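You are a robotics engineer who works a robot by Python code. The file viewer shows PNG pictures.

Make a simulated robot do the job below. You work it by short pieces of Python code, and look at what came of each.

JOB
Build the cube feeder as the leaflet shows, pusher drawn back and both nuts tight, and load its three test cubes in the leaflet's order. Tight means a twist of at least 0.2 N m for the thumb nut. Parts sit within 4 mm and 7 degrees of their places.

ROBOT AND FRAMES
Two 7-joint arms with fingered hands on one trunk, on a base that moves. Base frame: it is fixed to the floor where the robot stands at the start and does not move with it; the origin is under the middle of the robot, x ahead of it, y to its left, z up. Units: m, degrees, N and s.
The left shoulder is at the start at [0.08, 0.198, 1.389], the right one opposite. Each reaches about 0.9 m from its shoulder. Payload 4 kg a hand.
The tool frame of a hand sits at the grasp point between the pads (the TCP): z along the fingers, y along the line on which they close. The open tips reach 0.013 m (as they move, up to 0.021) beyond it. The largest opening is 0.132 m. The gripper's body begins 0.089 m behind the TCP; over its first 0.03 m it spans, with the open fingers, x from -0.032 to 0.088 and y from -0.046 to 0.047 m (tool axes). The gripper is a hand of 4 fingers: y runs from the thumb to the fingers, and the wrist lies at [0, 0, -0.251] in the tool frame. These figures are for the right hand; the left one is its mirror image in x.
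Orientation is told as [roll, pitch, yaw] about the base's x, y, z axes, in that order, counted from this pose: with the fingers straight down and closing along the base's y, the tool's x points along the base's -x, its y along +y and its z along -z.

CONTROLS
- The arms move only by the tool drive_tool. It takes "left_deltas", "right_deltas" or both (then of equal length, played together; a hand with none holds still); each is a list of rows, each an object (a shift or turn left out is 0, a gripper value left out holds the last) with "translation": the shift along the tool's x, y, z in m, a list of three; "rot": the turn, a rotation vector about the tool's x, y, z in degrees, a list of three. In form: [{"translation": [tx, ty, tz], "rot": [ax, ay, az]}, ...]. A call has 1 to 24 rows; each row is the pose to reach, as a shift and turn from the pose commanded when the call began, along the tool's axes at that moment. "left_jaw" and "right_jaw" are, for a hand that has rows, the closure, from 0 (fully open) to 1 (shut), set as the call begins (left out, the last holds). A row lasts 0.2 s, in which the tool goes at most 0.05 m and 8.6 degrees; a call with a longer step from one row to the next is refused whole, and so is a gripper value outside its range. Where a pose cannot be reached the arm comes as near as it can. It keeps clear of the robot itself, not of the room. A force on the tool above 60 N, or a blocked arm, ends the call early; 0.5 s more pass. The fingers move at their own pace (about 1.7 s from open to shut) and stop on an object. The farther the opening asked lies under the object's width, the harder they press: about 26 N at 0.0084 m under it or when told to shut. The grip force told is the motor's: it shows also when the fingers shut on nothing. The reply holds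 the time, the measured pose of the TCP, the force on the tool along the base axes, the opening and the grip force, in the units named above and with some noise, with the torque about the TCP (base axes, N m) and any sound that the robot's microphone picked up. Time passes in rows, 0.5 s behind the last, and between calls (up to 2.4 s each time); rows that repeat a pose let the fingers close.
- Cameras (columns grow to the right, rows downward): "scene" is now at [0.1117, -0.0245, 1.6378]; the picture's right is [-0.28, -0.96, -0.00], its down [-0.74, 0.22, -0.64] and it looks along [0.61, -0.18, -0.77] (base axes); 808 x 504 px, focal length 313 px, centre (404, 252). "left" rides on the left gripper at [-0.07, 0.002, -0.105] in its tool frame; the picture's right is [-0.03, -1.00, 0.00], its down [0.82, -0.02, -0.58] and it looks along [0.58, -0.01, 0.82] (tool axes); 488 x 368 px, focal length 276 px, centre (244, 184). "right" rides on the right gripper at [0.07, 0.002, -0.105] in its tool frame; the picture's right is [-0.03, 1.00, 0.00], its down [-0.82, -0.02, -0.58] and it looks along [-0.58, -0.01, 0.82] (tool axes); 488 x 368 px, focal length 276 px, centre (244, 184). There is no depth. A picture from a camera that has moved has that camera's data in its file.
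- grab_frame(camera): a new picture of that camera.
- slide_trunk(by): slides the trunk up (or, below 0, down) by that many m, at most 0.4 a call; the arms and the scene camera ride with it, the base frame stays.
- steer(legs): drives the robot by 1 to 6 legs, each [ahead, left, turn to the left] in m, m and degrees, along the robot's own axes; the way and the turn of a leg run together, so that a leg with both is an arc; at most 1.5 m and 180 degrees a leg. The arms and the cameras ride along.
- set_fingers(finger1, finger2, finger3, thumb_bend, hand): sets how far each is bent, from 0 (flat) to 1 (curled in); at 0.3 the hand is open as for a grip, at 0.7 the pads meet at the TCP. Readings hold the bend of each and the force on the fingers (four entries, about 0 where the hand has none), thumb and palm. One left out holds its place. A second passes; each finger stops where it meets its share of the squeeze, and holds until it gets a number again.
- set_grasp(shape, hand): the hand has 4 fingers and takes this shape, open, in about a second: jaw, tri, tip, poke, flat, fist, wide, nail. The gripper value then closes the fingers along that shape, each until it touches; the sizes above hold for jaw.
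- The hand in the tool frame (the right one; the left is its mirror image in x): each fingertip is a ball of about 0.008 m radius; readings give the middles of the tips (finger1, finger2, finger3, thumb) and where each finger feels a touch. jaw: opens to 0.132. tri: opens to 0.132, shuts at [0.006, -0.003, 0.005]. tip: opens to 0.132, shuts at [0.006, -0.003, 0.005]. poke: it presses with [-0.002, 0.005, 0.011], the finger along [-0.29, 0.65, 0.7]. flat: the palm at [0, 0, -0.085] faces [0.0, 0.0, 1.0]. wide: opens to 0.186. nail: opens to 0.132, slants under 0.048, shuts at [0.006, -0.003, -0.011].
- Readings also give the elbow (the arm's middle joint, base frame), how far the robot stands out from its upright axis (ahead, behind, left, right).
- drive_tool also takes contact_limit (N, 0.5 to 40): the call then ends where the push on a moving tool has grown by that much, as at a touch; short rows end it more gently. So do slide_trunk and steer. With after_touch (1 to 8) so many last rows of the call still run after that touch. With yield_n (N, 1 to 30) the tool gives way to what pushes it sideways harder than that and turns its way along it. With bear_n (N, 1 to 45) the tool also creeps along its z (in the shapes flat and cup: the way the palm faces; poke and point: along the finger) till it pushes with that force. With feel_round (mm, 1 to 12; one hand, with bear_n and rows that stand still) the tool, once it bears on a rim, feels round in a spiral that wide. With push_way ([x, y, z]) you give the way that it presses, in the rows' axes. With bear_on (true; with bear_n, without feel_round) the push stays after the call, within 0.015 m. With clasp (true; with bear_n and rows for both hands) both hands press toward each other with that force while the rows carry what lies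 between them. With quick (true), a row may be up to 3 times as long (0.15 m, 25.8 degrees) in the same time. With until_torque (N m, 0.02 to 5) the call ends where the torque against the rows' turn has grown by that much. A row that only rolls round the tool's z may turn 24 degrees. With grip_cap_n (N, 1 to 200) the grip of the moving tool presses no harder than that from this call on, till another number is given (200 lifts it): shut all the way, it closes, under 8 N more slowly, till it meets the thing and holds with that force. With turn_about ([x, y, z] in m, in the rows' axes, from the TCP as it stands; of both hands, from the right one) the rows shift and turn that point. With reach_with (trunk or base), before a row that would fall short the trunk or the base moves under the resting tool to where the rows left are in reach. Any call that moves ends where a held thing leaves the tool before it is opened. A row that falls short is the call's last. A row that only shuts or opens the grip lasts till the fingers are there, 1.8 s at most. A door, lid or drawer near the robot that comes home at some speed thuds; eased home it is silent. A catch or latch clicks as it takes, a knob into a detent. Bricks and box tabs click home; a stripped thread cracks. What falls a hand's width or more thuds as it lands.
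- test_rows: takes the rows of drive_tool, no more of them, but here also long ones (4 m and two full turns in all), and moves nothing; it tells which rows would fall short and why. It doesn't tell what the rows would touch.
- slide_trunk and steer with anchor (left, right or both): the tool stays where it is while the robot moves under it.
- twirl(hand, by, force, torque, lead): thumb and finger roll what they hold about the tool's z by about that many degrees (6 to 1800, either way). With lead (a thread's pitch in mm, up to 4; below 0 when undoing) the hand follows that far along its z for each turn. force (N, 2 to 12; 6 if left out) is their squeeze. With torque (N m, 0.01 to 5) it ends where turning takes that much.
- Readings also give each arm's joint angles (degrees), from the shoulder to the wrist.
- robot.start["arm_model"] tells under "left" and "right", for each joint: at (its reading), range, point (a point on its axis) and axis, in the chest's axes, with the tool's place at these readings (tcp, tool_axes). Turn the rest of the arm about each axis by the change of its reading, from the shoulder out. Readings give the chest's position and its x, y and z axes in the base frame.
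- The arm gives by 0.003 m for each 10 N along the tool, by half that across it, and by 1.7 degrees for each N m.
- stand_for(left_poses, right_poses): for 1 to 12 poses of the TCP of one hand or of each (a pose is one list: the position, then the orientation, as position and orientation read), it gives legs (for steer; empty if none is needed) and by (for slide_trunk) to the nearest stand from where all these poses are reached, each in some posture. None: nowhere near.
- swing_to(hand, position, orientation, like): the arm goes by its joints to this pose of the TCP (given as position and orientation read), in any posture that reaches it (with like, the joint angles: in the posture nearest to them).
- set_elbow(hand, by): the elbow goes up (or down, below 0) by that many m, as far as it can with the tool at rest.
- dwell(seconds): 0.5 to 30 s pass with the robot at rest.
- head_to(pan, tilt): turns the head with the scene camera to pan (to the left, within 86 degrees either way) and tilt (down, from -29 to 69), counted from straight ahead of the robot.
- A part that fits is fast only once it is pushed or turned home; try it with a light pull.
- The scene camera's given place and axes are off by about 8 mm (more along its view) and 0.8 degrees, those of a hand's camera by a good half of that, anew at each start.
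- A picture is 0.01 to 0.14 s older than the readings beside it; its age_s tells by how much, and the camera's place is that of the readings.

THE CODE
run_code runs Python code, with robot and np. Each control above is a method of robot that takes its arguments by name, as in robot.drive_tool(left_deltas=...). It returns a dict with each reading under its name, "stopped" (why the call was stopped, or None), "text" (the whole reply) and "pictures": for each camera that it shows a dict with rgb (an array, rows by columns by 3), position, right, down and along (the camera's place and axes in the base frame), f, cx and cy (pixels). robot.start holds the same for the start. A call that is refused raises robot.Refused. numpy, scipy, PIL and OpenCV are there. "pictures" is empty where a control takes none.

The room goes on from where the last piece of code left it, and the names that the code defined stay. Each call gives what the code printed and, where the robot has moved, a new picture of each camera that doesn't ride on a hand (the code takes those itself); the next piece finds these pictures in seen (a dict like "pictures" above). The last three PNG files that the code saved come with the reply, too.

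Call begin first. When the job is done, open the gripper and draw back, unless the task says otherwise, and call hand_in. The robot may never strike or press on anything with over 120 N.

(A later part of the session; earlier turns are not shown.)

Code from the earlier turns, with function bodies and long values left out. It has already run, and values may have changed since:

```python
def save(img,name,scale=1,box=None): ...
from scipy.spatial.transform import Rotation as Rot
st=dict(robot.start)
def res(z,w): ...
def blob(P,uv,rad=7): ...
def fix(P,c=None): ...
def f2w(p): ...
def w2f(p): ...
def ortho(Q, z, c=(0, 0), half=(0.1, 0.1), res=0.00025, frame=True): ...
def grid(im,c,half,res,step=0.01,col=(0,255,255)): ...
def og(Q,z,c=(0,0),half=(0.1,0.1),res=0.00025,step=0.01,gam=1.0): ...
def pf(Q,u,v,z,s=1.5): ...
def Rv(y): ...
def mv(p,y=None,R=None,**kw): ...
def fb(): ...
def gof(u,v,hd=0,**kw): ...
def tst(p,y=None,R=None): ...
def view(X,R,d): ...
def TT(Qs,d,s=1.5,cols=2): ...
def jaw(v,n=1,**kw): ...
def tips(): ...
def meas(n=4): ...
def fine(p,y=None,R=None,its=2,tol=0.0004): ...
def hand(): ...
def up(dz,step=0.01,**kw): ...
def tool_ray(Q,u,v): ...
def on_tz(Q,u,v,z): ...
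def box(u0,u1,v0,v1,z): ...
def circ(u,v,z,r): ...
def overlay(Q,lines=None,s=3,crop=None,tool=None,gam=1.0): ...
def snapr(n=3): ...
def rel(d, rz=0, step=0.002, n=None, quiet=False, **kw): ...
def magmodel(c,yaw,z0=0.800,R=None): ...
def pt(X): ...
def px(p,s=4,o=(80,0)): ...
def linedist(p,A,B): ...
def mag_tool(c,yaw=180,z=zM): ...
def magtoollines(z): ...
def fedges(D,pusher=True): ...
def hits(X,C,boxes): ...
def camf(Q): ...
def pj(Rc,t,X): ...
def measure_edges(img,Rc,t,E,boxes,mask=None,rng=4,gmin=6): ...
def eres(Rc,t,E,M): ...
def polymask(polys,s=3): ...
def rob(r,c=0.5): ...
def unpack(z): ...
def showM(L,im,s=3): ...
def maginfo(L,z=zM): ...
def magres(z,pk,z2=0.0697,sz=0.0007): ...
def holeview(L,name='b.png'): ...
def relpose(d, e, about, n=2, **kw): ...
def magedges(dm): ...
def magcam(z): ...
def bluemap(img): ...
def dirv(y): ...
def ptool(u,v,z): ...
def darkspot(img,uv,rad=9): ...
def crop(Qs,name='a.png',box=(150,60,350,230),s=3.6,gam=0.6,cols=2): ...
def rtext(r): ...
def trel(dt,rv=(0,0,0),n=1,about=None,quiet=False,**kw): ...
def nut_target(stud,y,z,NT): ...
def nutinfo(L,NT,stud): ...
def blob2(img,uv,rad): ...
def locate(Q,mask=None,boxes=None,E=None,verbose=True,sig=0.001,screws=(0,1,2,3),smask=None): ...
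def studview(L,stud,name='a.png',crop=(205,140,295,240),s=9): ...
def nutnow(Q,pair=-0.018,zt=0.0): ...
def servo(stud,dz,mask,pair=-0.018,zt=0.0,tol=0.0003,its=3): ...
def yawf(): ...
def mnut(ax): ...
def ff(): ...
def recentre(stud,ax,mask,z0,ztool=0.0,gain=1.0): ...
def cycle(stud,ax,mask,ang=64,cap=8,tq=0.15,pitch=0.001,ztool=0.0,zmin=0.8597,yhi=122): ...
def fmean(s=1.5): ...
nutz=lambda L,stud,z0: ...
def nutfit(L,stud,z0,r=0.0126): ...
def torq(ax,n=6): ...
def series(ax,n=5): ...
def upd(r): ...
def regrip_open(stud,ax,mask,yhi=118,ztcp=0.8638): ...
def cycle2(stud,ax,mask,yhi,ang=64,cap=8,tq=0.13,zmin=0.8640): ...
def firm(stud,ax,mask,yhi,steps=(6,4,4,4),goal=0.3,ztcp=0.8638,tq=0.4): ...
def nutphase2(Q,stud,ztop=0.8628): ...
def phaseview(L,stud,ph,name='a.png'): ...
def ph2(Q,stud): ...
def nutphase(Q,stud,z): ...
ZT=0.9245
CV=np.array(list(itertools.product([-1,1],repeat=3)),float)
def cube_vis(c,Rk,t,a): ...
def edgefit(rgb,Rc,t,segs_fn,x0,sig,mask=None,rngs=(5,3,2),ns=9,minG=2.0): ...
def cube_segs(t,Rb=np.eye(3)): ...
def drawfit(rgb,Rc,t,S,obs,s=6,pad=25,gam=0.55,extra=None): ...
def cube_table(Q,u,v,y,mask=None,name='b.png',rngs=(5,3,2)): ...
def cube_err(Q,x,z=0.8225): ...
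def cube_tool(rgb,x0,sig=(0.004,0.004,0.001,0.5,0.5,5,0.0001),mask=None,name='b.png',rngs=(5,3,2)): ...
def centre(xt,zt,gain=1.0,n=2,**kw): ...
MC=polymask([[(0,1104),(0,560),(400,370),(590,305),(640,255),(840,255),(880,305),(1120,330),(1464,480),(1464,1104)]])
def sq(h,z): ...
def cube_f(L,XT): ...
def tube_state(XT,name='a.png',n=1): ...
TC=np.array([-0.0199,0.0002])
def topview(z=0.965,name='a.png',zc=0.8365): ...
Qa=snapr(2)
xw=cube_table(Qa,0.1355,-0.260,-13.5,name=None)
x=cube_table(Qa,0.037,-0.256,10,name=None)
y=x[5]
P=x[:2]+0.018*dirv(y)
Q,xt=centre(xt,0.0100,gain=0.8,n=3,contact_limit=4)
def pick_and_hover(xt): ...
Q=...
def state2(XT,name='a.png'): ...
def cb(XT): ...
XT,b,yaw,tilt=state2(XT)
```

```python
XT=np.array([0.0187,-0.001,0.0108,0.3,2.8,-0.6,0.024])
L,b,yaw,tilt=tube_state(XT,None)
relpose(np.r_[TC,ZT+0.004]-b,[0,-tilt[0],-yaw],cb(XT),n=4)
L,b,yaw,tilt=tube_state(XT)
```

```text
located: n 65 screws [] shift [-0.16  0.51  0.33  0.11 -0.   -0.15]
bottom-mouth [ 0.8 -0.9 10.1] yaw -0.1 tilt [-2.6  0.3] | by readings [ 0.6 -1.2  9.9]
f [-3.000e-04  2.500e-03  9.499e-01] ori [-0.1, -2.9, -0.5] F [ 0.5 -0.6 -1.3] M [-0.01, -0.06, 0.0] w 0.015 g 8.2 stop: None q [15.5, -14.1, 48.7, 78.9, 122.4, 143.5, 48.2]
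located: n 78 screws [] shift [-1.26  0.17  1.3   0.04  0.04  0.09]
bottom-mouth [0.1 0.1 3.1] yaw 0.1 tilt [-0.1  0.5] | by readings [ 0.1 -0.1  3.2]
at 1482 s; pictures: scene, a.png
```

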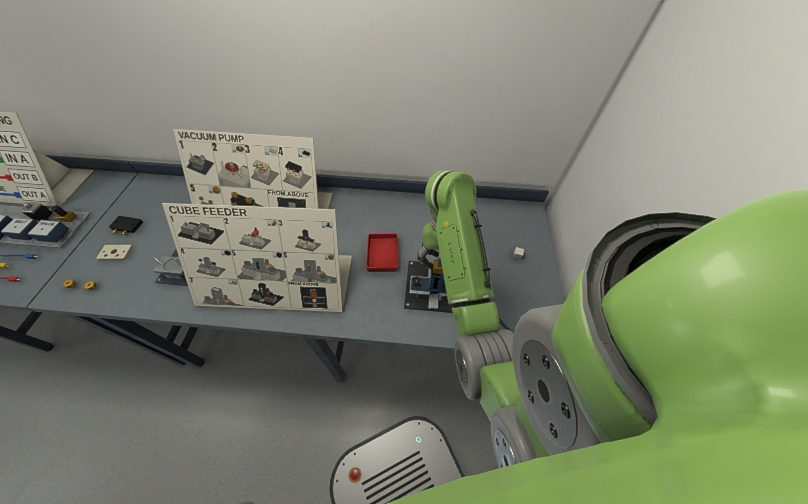

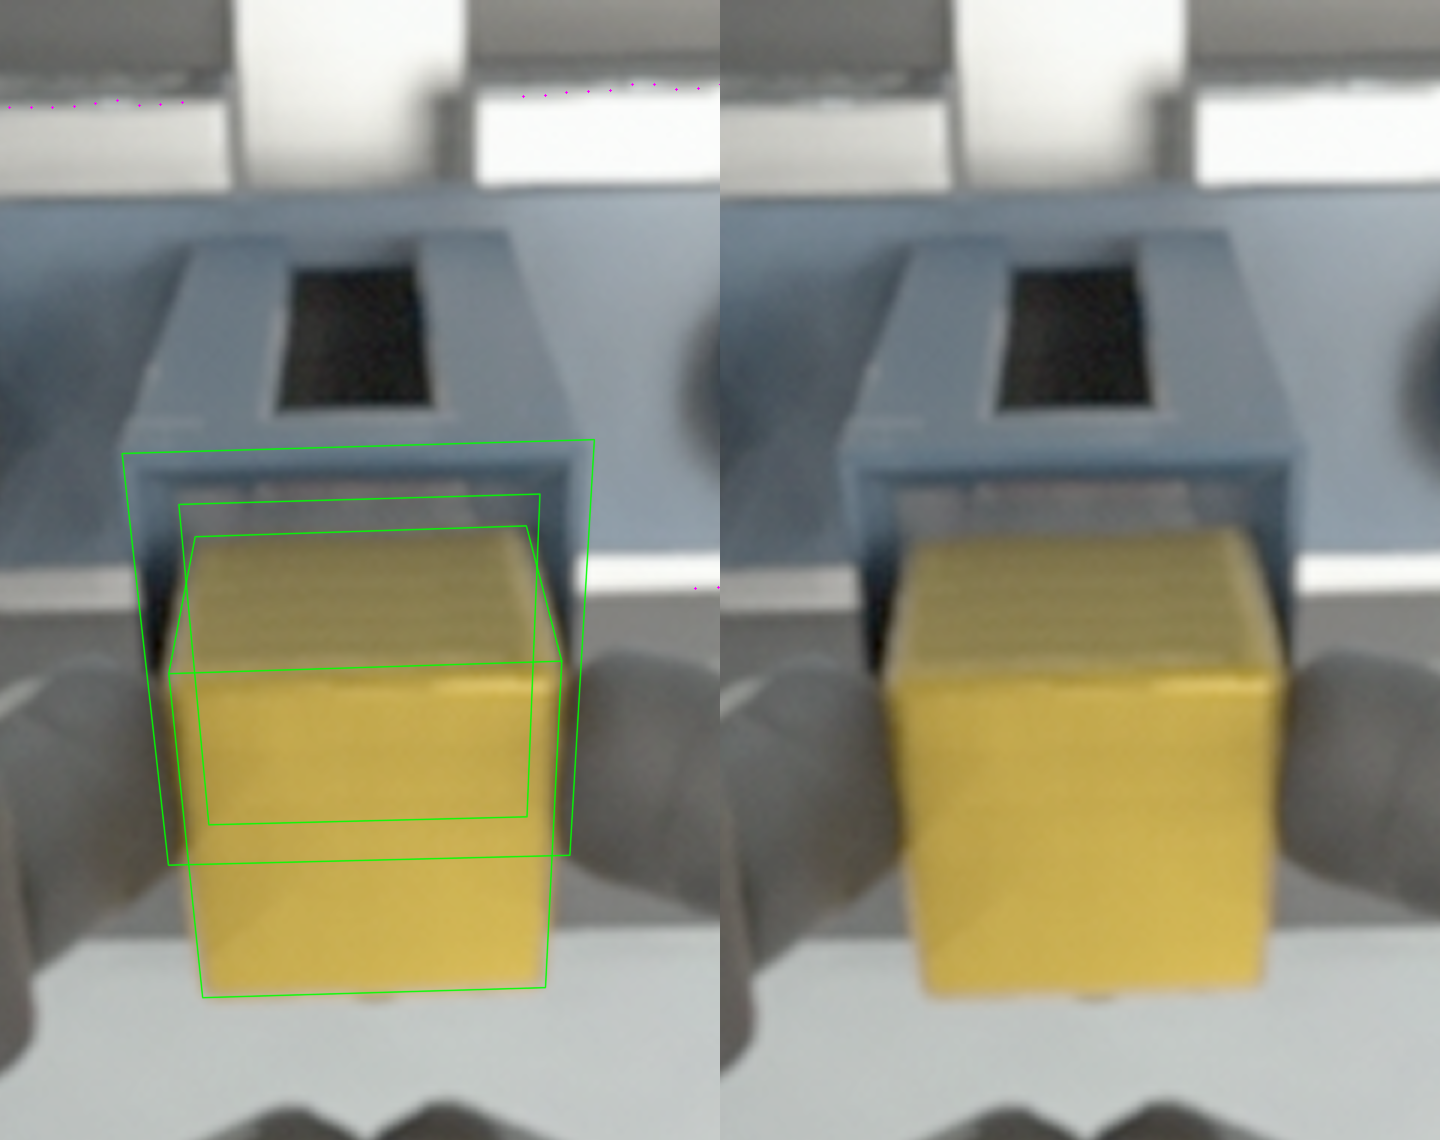

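```python
f0=fmean(1.0)
r=rel([0.0,-0.0001,-0.0080],step=0.001,contact_limit=2)
print(f0,fmean(1.0)); hand()
L,b,yaw,tilt=tube_state(XT)
```

```text
f [-0.0029  0.0016  0.9452] ori [-0.1, -2.9, -0.5] F [ 0.4 -0.1 -1.1] M [0.0, -0.01, -0.01] w 0.0139 g 8.0 stop: None q [15.5, -13.9, 47.1, 79.5, 123.6, 141.9, 49.4]
[-0.31 -0.05 -1.04] [-0.22  0.02 -1.49]
w 0.0139 g 8.3 ff [6.6, 0.0, 0.1, 0.0, 6.6, 0.0] tips [[18.1, 17.5, 5.0], [-17.7, 4.6, 4.3], [-18.4, -6.9, 3.5], [19.0, -18.7, 5.0]] touch [[0.018, 0.0108, 0.0053], None, None, [0.019, -0.014, 0.0051]]
located: n 61 screws [] shift [-0.23  0.31 -0.35 -0.04  0.06  0.18]
bottom-mouth [-0.7  0.9 -4.2] yaw 0.1 tilt [-0.1  0.7] | by readings [-1.2  0.6 -2.9]
at 1487 s; pictures: scene, a.png
```

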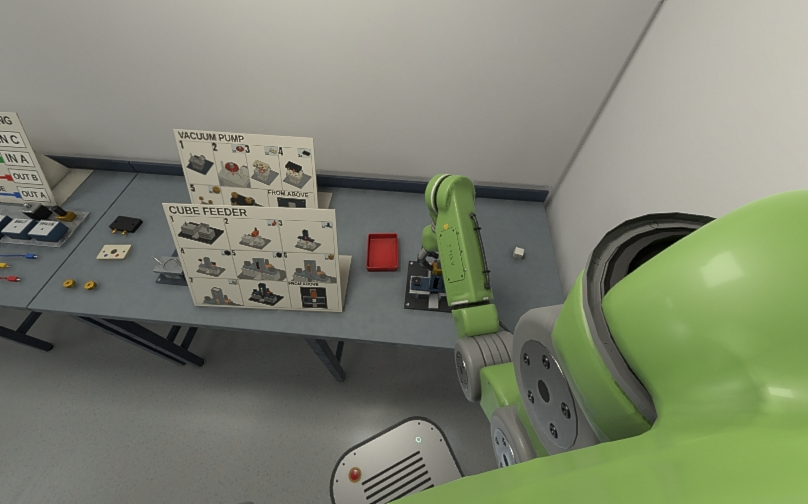

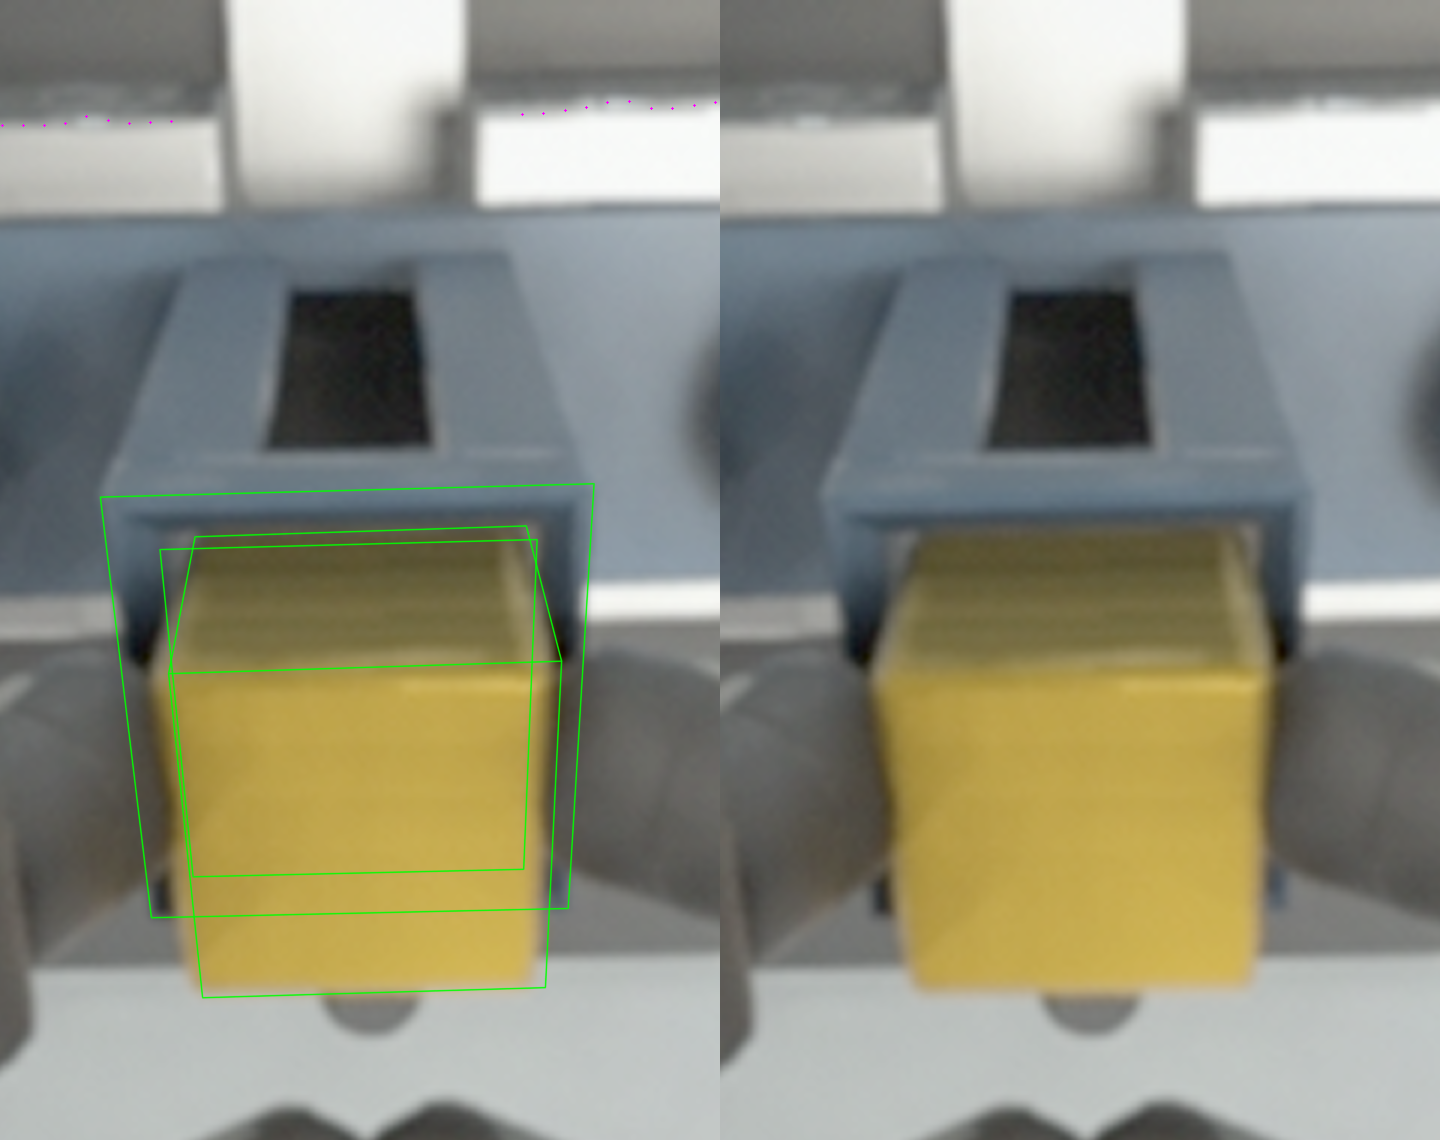

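```python
r=rel([0.0006,-0.0002,-0.002],n=2,contact_limit=2)
Q0=snapr(1)
r=jaw(0.70,n=3); print([l for l in r['text'].split('\n') if 'sound' in l.lower() or 'heard' in l.lower() or 'thud' in l.lower()]); fb()
Q1=snapr(1)
up(0.025,0.008)
jaw(0.3)
Q2=snapr(1)
crop([Q0,Q1,Q2],'c.png',box=(170,0,320,200),s=3.2,gam=0.5,cols=3)
L=topview(zc=0.8605)
```

```text
f [-0.002   0.0024  0.9424] ori [-0.1, -2.9, -0.5] F [-1.6  0.3 -1. ] M [-0.02, -0.04, -0.01] w 0.0143 g 8.1 stop: None q [15.6, -13.6, 46.5, 79.4, 124.1, 141.3, 49.8]
[]
f [-6.000e-04  1.900e-03  9.405e-01] ori [-0.1, -2.9, -0.5] F [-0.8  0.6 -0.2] M [0.01, 0.01, -0.02] w 0.0408 g 0.0 stop: None q [15.6, -13.5, 46.4, 79.4, 124.2, 141.2, 49.8]
f [-0.0022  0.0016  0.9662] ori [-0.1, -2.9, -0.5] F [-1.8 -0.4  0.6] M [0.0, -0.02, 0.03] w 0.0408 g 0.1 stop: None q [15.6, -15.1, 52.2, 78.0, 119.4, 147.2, 45.1]
f [0.0111 0.0012 0.9644] ori [0.0, 20.3, -0.3] F [-0.4 -0.7 -0.3] M [-0.04, -0.01, 0.02] w 0.0893 g 0.1 stop: None q [19.0, 3.7, 62.4, 32.4, 108.9, 165.1, 27.2]
located: n 243 screws [(0, [-0.1, 0.1]), (1, [-0.2, 0.1]), (2, [0.3, -0.1]), (3, [-0.2, 0.1])] shift [ 0.3   1.08  0.49 -0.12  0.26  0.09]
cam [-1.6700e-02  4.0000e-04  1.0814e+00]
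at 1495 s; pictures: scene, c.png, a.png, b.png
```

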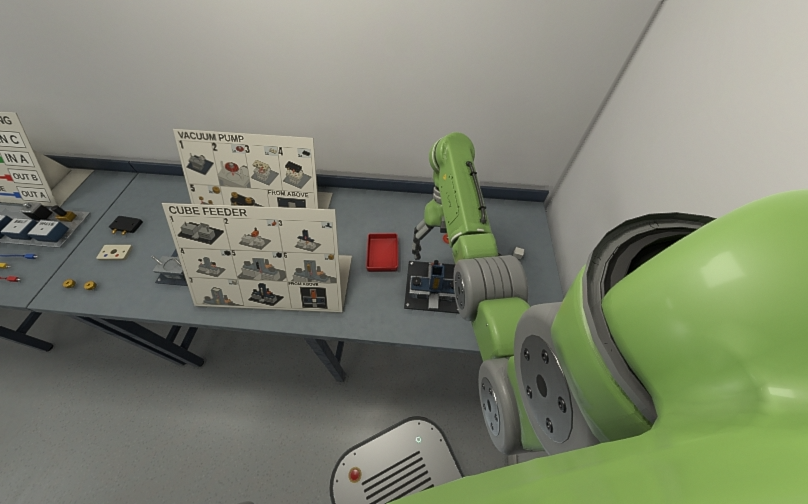

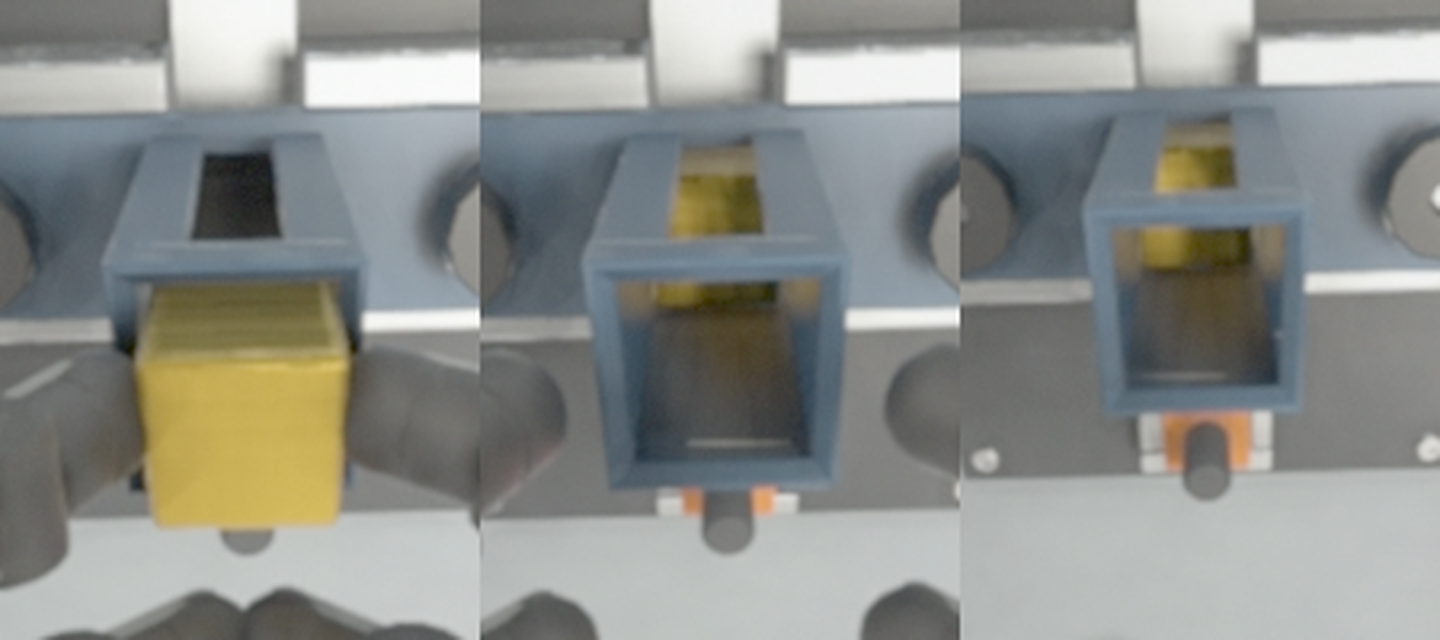

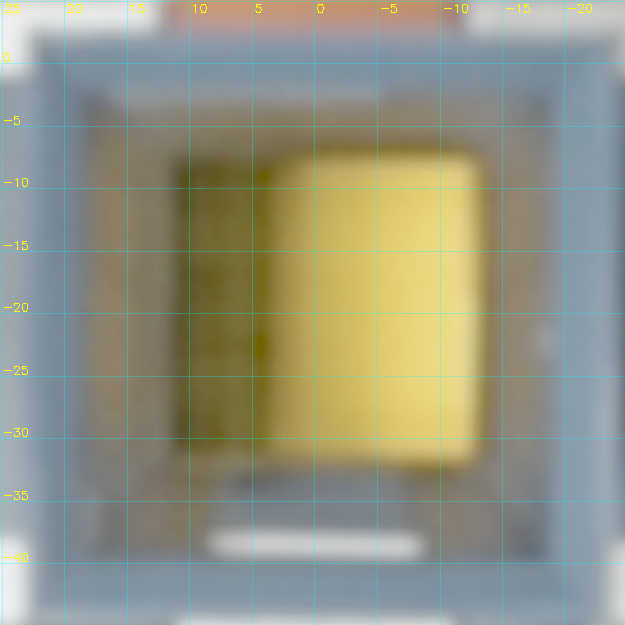

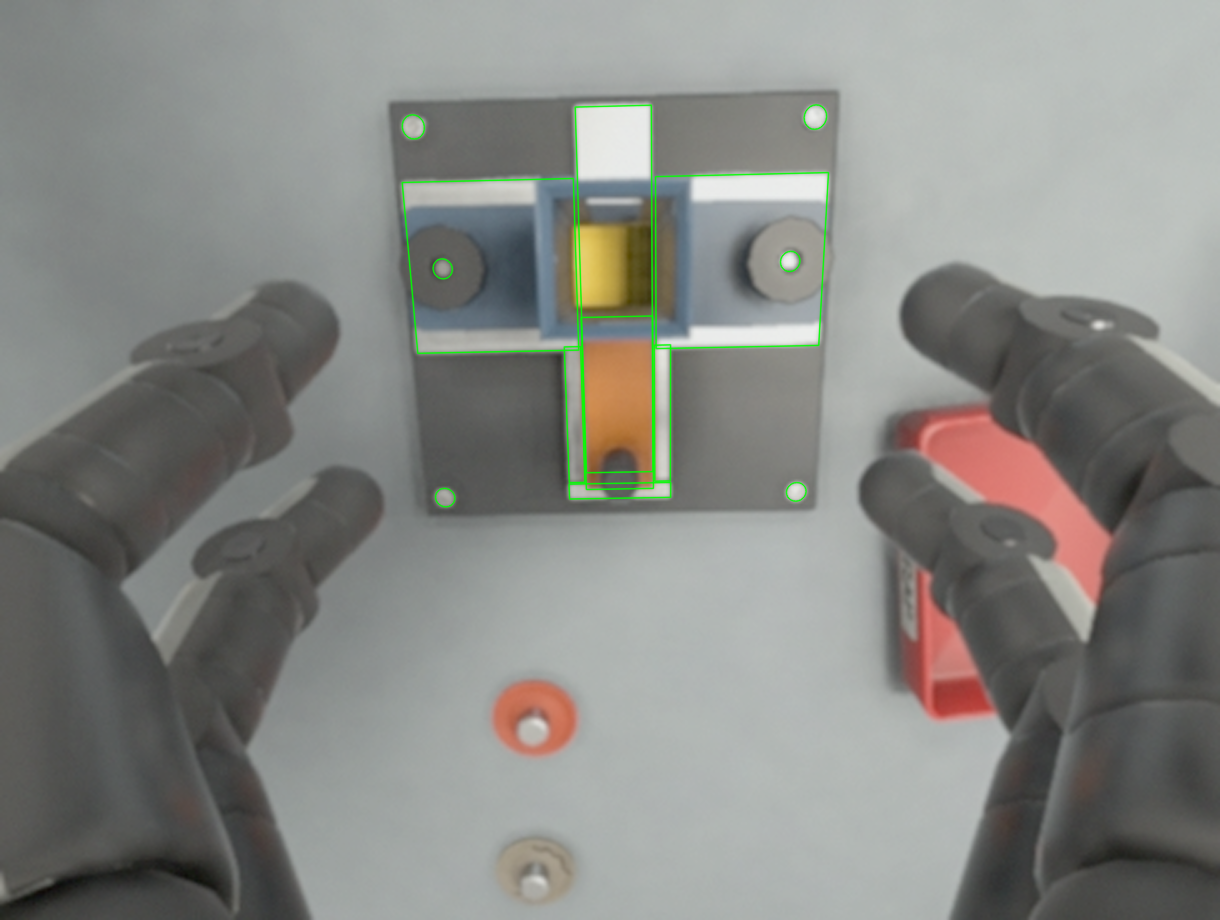

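```python
mv([0.03,-0.13,0.985],0,step=0.025)
gof(-0.48,0.04,30); fb()
y=xw[5]; P=xw[:2]+0.018*dirv(y)
print(P,y,tst([P[0],P[1],0.82],y))
mv([P[0]-0.01,P[1],0.89],y,step=0.025)
jaw(0.62,n=1)
Qa=snapr(1); x=cube_table(Qa,xw[0],xw[1],y,name=None,rngs=(8,4,2)); y=x[5]; P=x[:2]+0.018*dirv(y)
mv([P[0],P[1],0.848],y,step=0.012)
Q=snapr(1); xt=cube_tool(Q['rgb'],[0.018,0.0,st['right_position'][2]-0.8128,0,0,0,0.024],rngs=(9,4,2))
save(overlay(Q,[],s=2,gam=0.8),'a.png')
```

```text
f [ 0.0301 -0.1294  0.9857] ori [0.3, -0.3, -0.2] F [-0.7 -0.1 -0.4] M [0.0, -0.03, 0.01] w 0.0893 g 0.0 stop: None q [35.6, -12.1, 61.5, 63.9, 119.5, 148.8, 23.9]
base [0.1754, -0.0619, 18.2] None [0.1796, -0.0588, 1.3937]
base f [-0.478  0.04   0.   ]
f [ 0.1013 -0.1264  0.9824] ori [0.1, 0.1, -0.2] F [-0.5 -0.4  0. ] M [0.02, 0.03, 0.03] w 0.0893 g 0.1 stop: None q [35.5, -12.1, 61.7, 63.8, 119.4, 148.9, 23.9]
[ 0.15204682 -0.26382183] -12.152665568107224 True
f [ 0.1403 -0.2634  0.8911] ori [0.2, -0.2, -12.1] F [-0.2  0.3  0.1] M [0.0, 0.0, 0.0] w 0.0893 g 0.1 stop: None q [51.2, 11.5, 32.6, 54.4, 138.4, 121.5, 39.2]
cube [ 133.9 -261.1  812.9] [  0.   -0.1 -14.1] 24.6 n 63 rms 0.36
f [ 0.1525 -0.2663  0.8482] ori [0.2, -0.2, -14.4] F [-0.2 -0.5 -0.5] M [0.0, -0.05, 0.01] w 0.0495 g 0.1 stop: None q [51.0, 17.9, 23.5, 49.4, 144.5, 110.3, 47.6]
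cube/tool [18.8  1.2 33.3] [-0.3 -1.1 -0.3] 24.2 n 63 rms 0.27
at 1504 s; pictures: scene, b.png, a.png
```

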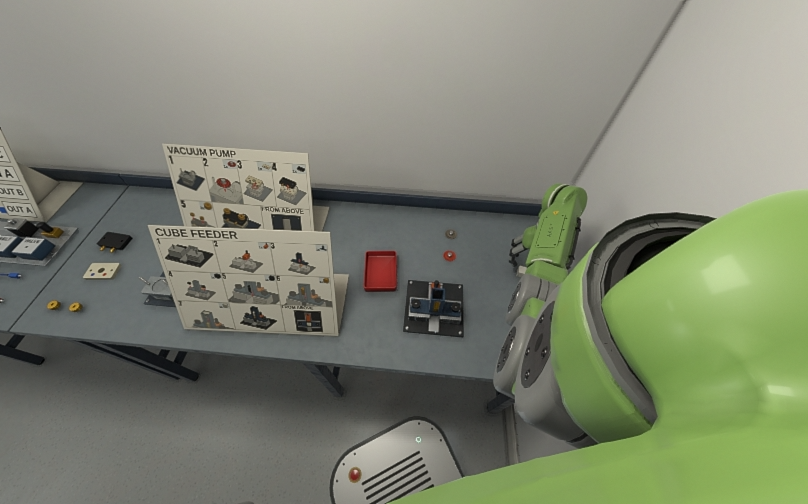

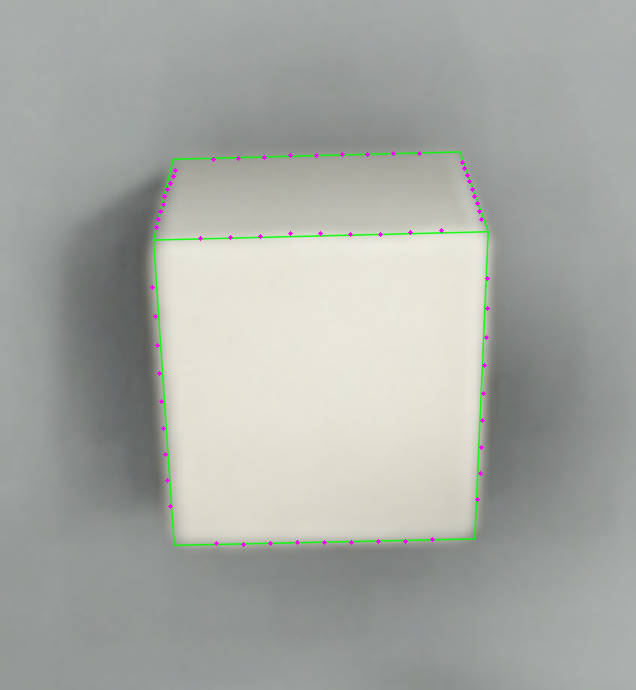

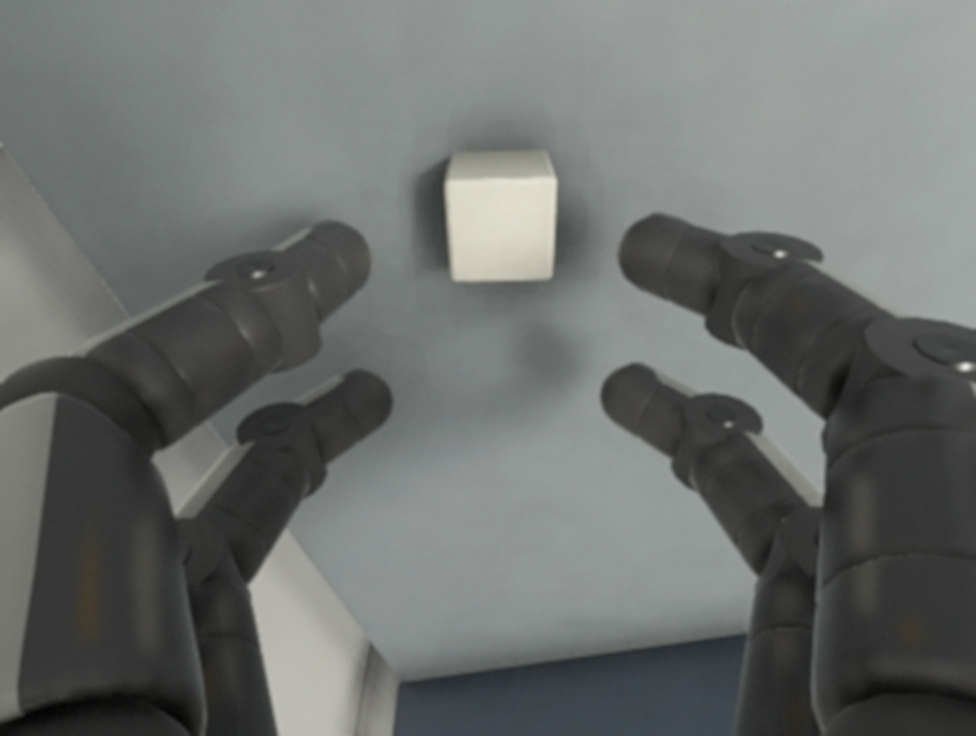

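```python
xt[2]=0.0347; xt[0]-=0.0005
Q,xt=centre(xt,0.018,n=4)
xt[2]=0.5*(xt[2]+0.0007+st['right_position'][2]-0.8128); xt[0]-=0.0005
Q,xt=centre(xt,0.0100,gain=0.8,n=3,contact_limit=4)
save(overlay(Q,[],s=2,gam=0.8),'a.png')
```

```text
f [ 0.1529 -0.2637  0.8332] ori [0.1, 0.0, -13.8] F [ 0.7  0.  -0.7] M [0.04, -0.02, 0.02] w 0.0495 g 0.1 stop: None q [50.8, 19.6, 20.7, 47.6, 146.3, 106.5, 49.2]
cube/tool [19.6 -0.9 16.8] [-0.2 -1.3 -0.2] 24.1 n 63 rms 0.24
f [ 0.152  -0.2633  0.8235] ori [0.1, 0.0, -13.8] F [-0.5 -1.1  0.2] M [0.01, 0.0, -0.03] w 0.0495 g 0.0 stop: None q [50.8, 20.1, 19.4, 46.9, 147.3, 104.5, 50.1]
cube/tool [18.7 -0.7  8.5] [-0.2 -1.4  0. ] 24.1 n 63 rms 0.23
at 1508 s; pictures: scene, b.png, a.png
```

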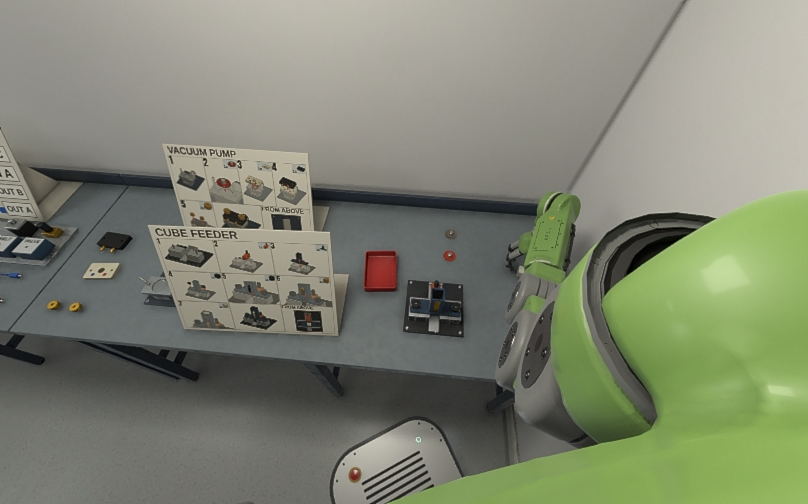

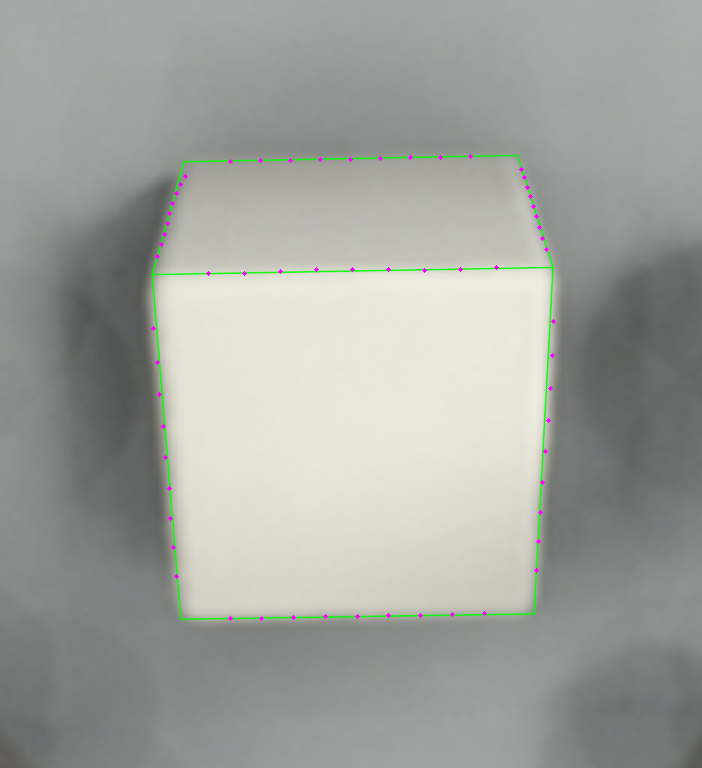

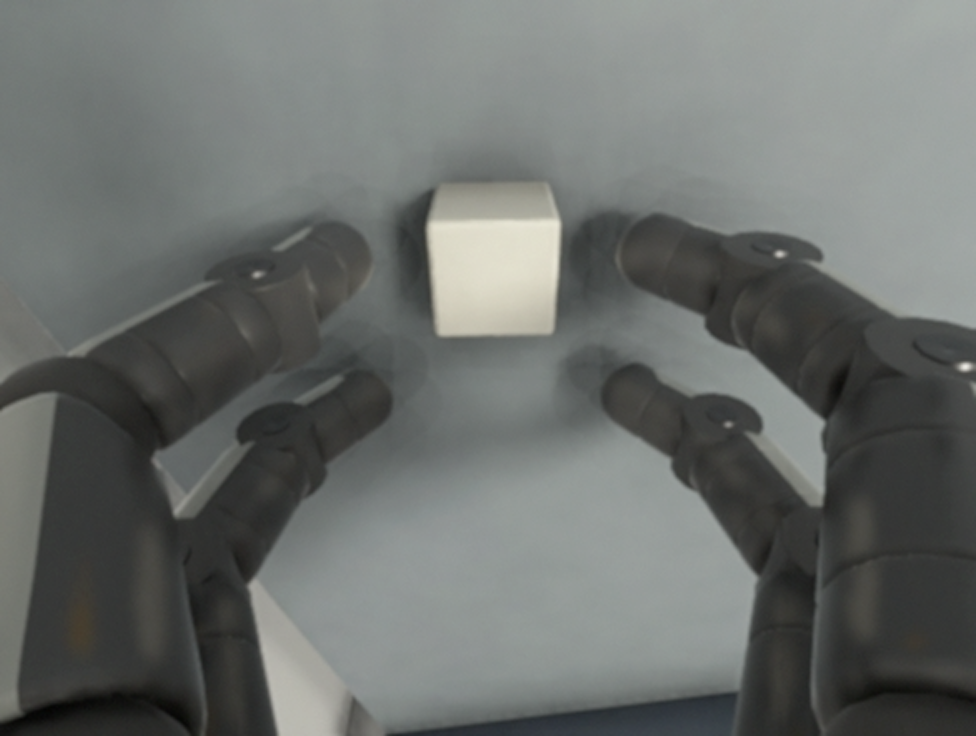

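```python
XT=pick_and_hover(xt)
if XT is not None:
    mv([0.08,-0.10,0.985],0,step=0.02)
    gof(-0.55,0.04,30); fb()
    mv([TC[0]+0.0186,TC[1]+0.0006,0.972],0,step=0.015)
    XT,b,yaw,tilt=state2(XT); hand()
```

```text
w 0.0136 g 5.9 ff [4.9, 0.0, 0.0, 0.1, 5.0, 0.0] tips [[18.6, 20.2, 5.3], [-18.2, 6.7, 4.2], [-18.3, -6.5, 4.1], [18.6, -17.0, 4.8]] touch [[0.019, 0.0145, 0.0057], None, None, [0.019, -0.0113, 0.0045]]
f [ 0.1496 -0.2631  0.8341] ori [0.1, 0.0, -13.8] F [-0.4 -0.2  0.1] M [0.01, -0.01, -0.02] w 0.0132 g 5.4 stop: None q [50.8, 18.8, 21.4, 48.4, 145.9, 107.3, 48.8]
w 0.0132 g 5.4 ff [5.1, 0.0, 0.1, 0.1, 5.1, 0.1] tips [[18.6, 20.2, 5.3], [-18.2, 6.7, 4.2], [-18.3, -6.5, 4.1], [18.5, -16.8, 4.8]] touch [[0.0191, 0.0147, 0.0051], None, None, [0.0185, -0.0112, 0.0049]]
cube/tool [18.8  1.3  7.7] [-0.9 -0.8  0.3] 24.0 n 63 rms 0.19
f [ 0.1518 -0.2642  0.9748] ori [0.1, -0.2, -13.8] F [-1.1 -0.  -0.2] M [0.02, 0.01, 0.01] w 0.0132 g 6.2 stop: None q [50.8, 12.1, 43.4, 52.8, 127.2, 138.7, 30.0]
f [ 0.0798 -0.0976  0.9858] ori [0.1, 0.3, -0.2] F [-0.3  0.1  0.1] M [-0.01, 0.01, 0.0] w 0.0136 g 5.7 stop: None q [31.5, -16.2, 62.6, 68.2, 115.4, 153.4, 24.0]
base [0.1042, -0.0452, 18.2] None [0.0985, -0.0419, 1.3951]
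base f [-0.551  0.041  0.   ]
f [ 0.0027 -0.0988  0.988 ] ori [0.1, 0.1, -0.1] F [ 0.1 -0.3  0.2] M [-0.06, -0.01, -0.01] w 0.0136 g 6.4 stop: None q [31.6, -16.1, 62.5, 68.1, 115.5, 153.4, 23.9]
f [2.500e-03 5.000e-04 9.704e-01] ori [0.1, 0.3, -0.1] F [-0.4 -0.1  0.2] M [0.01, 0.0, 0.0] w 0.0136 g 5.8 stop: None q [17.2, -12.0, 53.8, 72.5, 116.4, 152.4, 39.2]
cube/tool [19.   1.4  7.4] [ 2.4 -0.2  0.3] 24.0 n 60 rms 0.27
bottom-mouth [ 2.8  1.8 26.2] centre [2.8 2.3] yaw -0.4 tilt [0.1 2.3] | by readings [ 3.3  1.3 26.7]
w 0.0136 g 5.8 ff [5.5, 0.0, 0.1, 0.0, 5.4, 0.1] tips [[18.0, 20.6, 5.7], [-18.2, 6.7, 4.2], [-18.3, -6.5, 4.1], [18.5, -16.8, 4.8]] touch [[0.0195, 0.0155, 0.005], None, None, [0.0192, -0.0101, 0.0047]]
at 1521 s; pictures: scene, b.png, a.png
```

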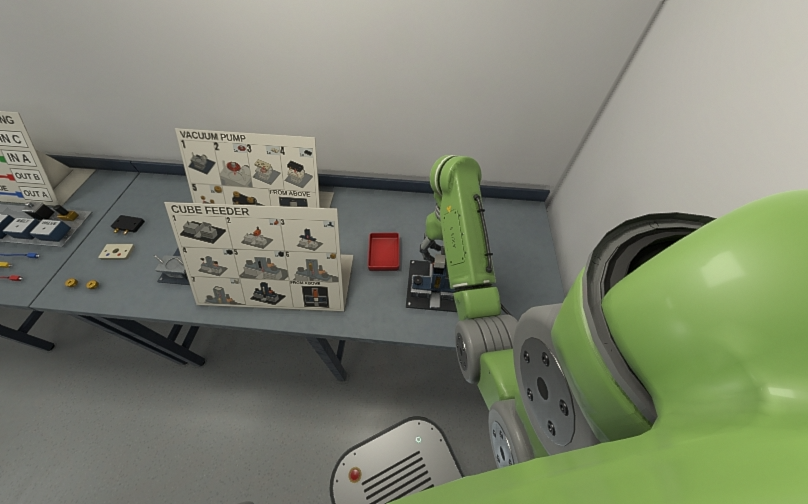

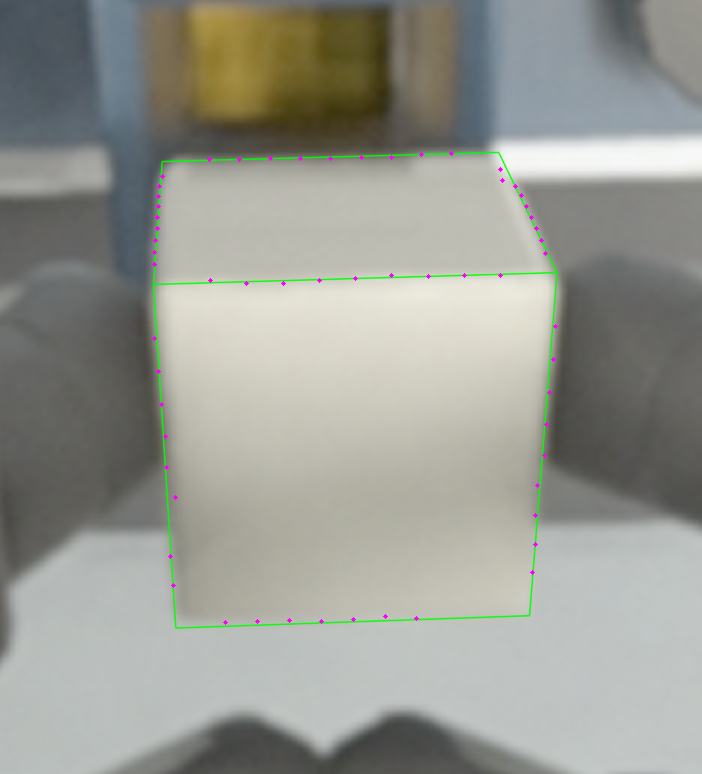

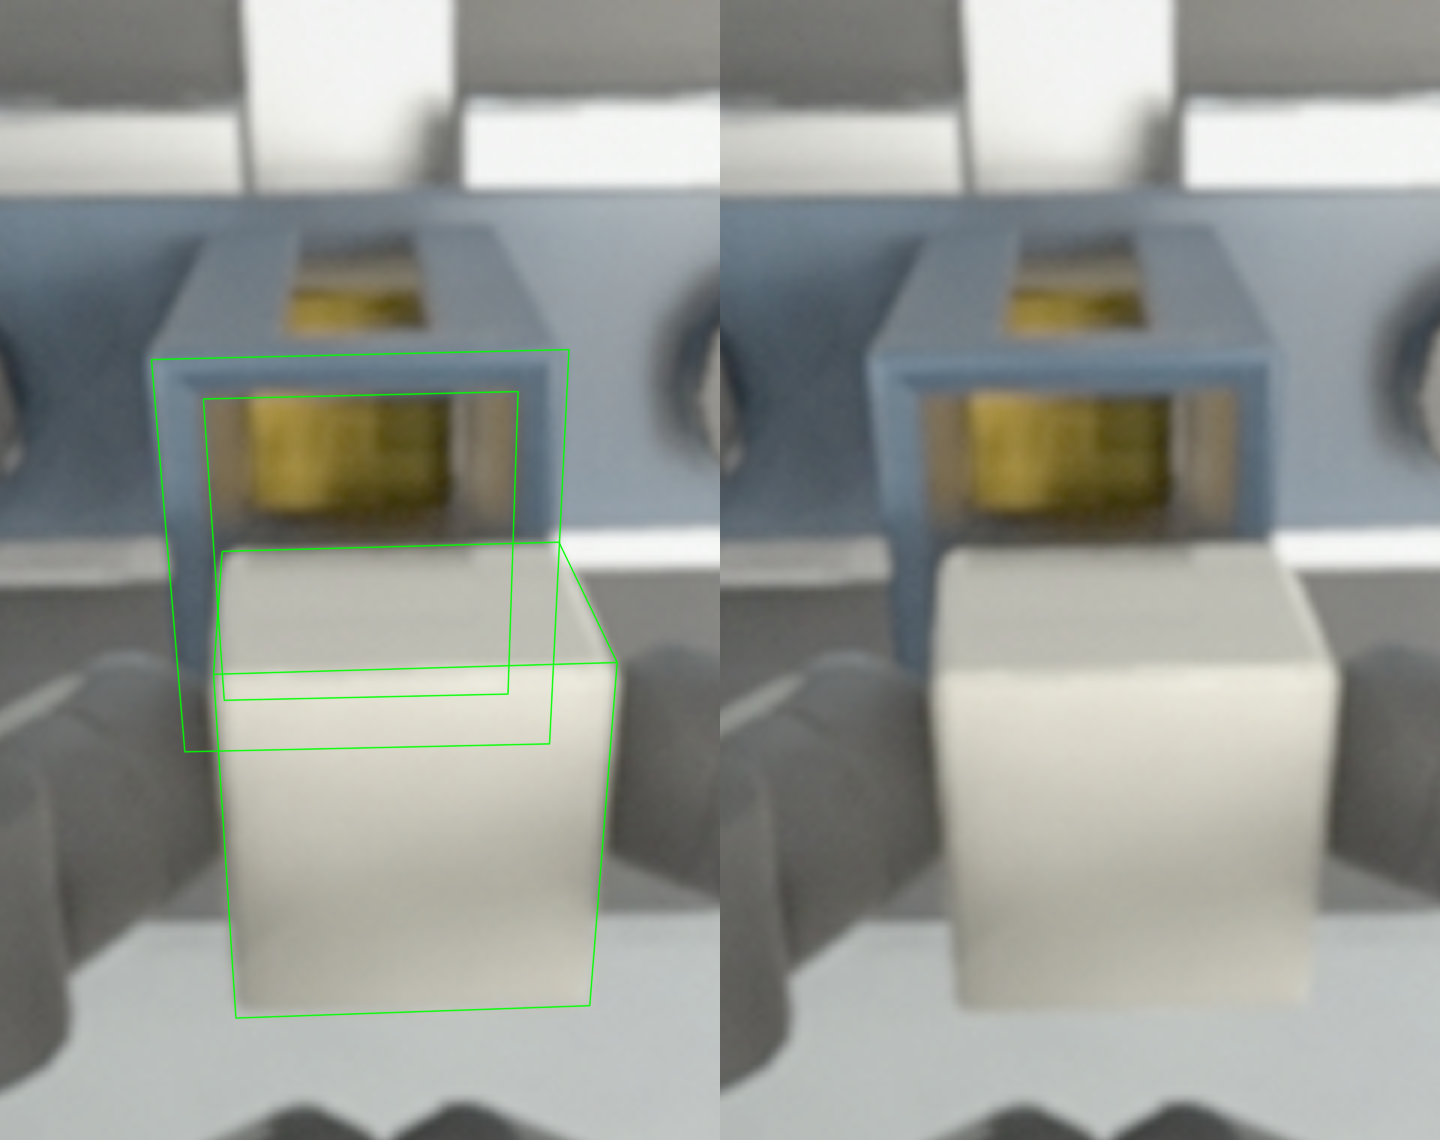

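```python
XT=np.array([0.0185,0.0014,0.0088,2.0,0,0.3,0.024])
L,b,yaw,tilt=tube_state(XT,None)
relpose(np.r_[TC,ZT+0.009]-b,[tilt[1],-tilt[0],-yaw],cb(XT),n=5)
L,b,yaw,tilt=tube_state(XT,'b.png')
relpose(np.r_[TC,ZT+0.003]-b,[0,0,-yaw],cb(XT),n=4)
L,b,yaw,tilt=tube_state(XT)
```

```text
located: n 82 screws [] shift [ 0.46  0.54 -0.66  0.07 -0.07  0.02]
bottom-mouth [ 3.1  1.9 24.9] yaw -0.4 tilt [0.3 1.8] | by readings [ 3.7  1.3 25.3]
f [-9.000e-04 -1.400e-03  9.543e-01] ori [1.6, -0.1, 0.2] F [ 0.8 -0.   0.7] M [-0.01, 0.01, 0.01] w 0.0136 g 6.2 stop: None q [18.5, -11.9, 49.0, 76.3, 121.4, 148.2, 41.7]
located: n 67 screws [] shift [ 0.16  1.02 -1.02  0.1   0.03  0.06]
bottom-mouth [ 0.8 -0.7  9.4] yaw 0.0 tilt [-0.2  0.3] | by readings [ 0.9 -0.2  9.2]
f [-0.0011 -0.0013  0.9481] ori [1.6, -0.1, 0.2] F [-0.1 -0.5  0.5] M [0.02, 0.03, 0.01] w 0.014 g 5.9 stop: None q [18.3, -11.5, 47.3, 76.9, 122.7, 146.7, 43.1]
located: n 60 screws [] shift [ 0.18  0.35  0.87 -0.01 -0.03  0.15]
bottom-mouth [0.2 0.1 2.7] yaw 0.1 tilt [-0.2  0.4] | by readings [0.4 0.  2.9]
at 1525 s; pictures: scene, b.png, a.png
```

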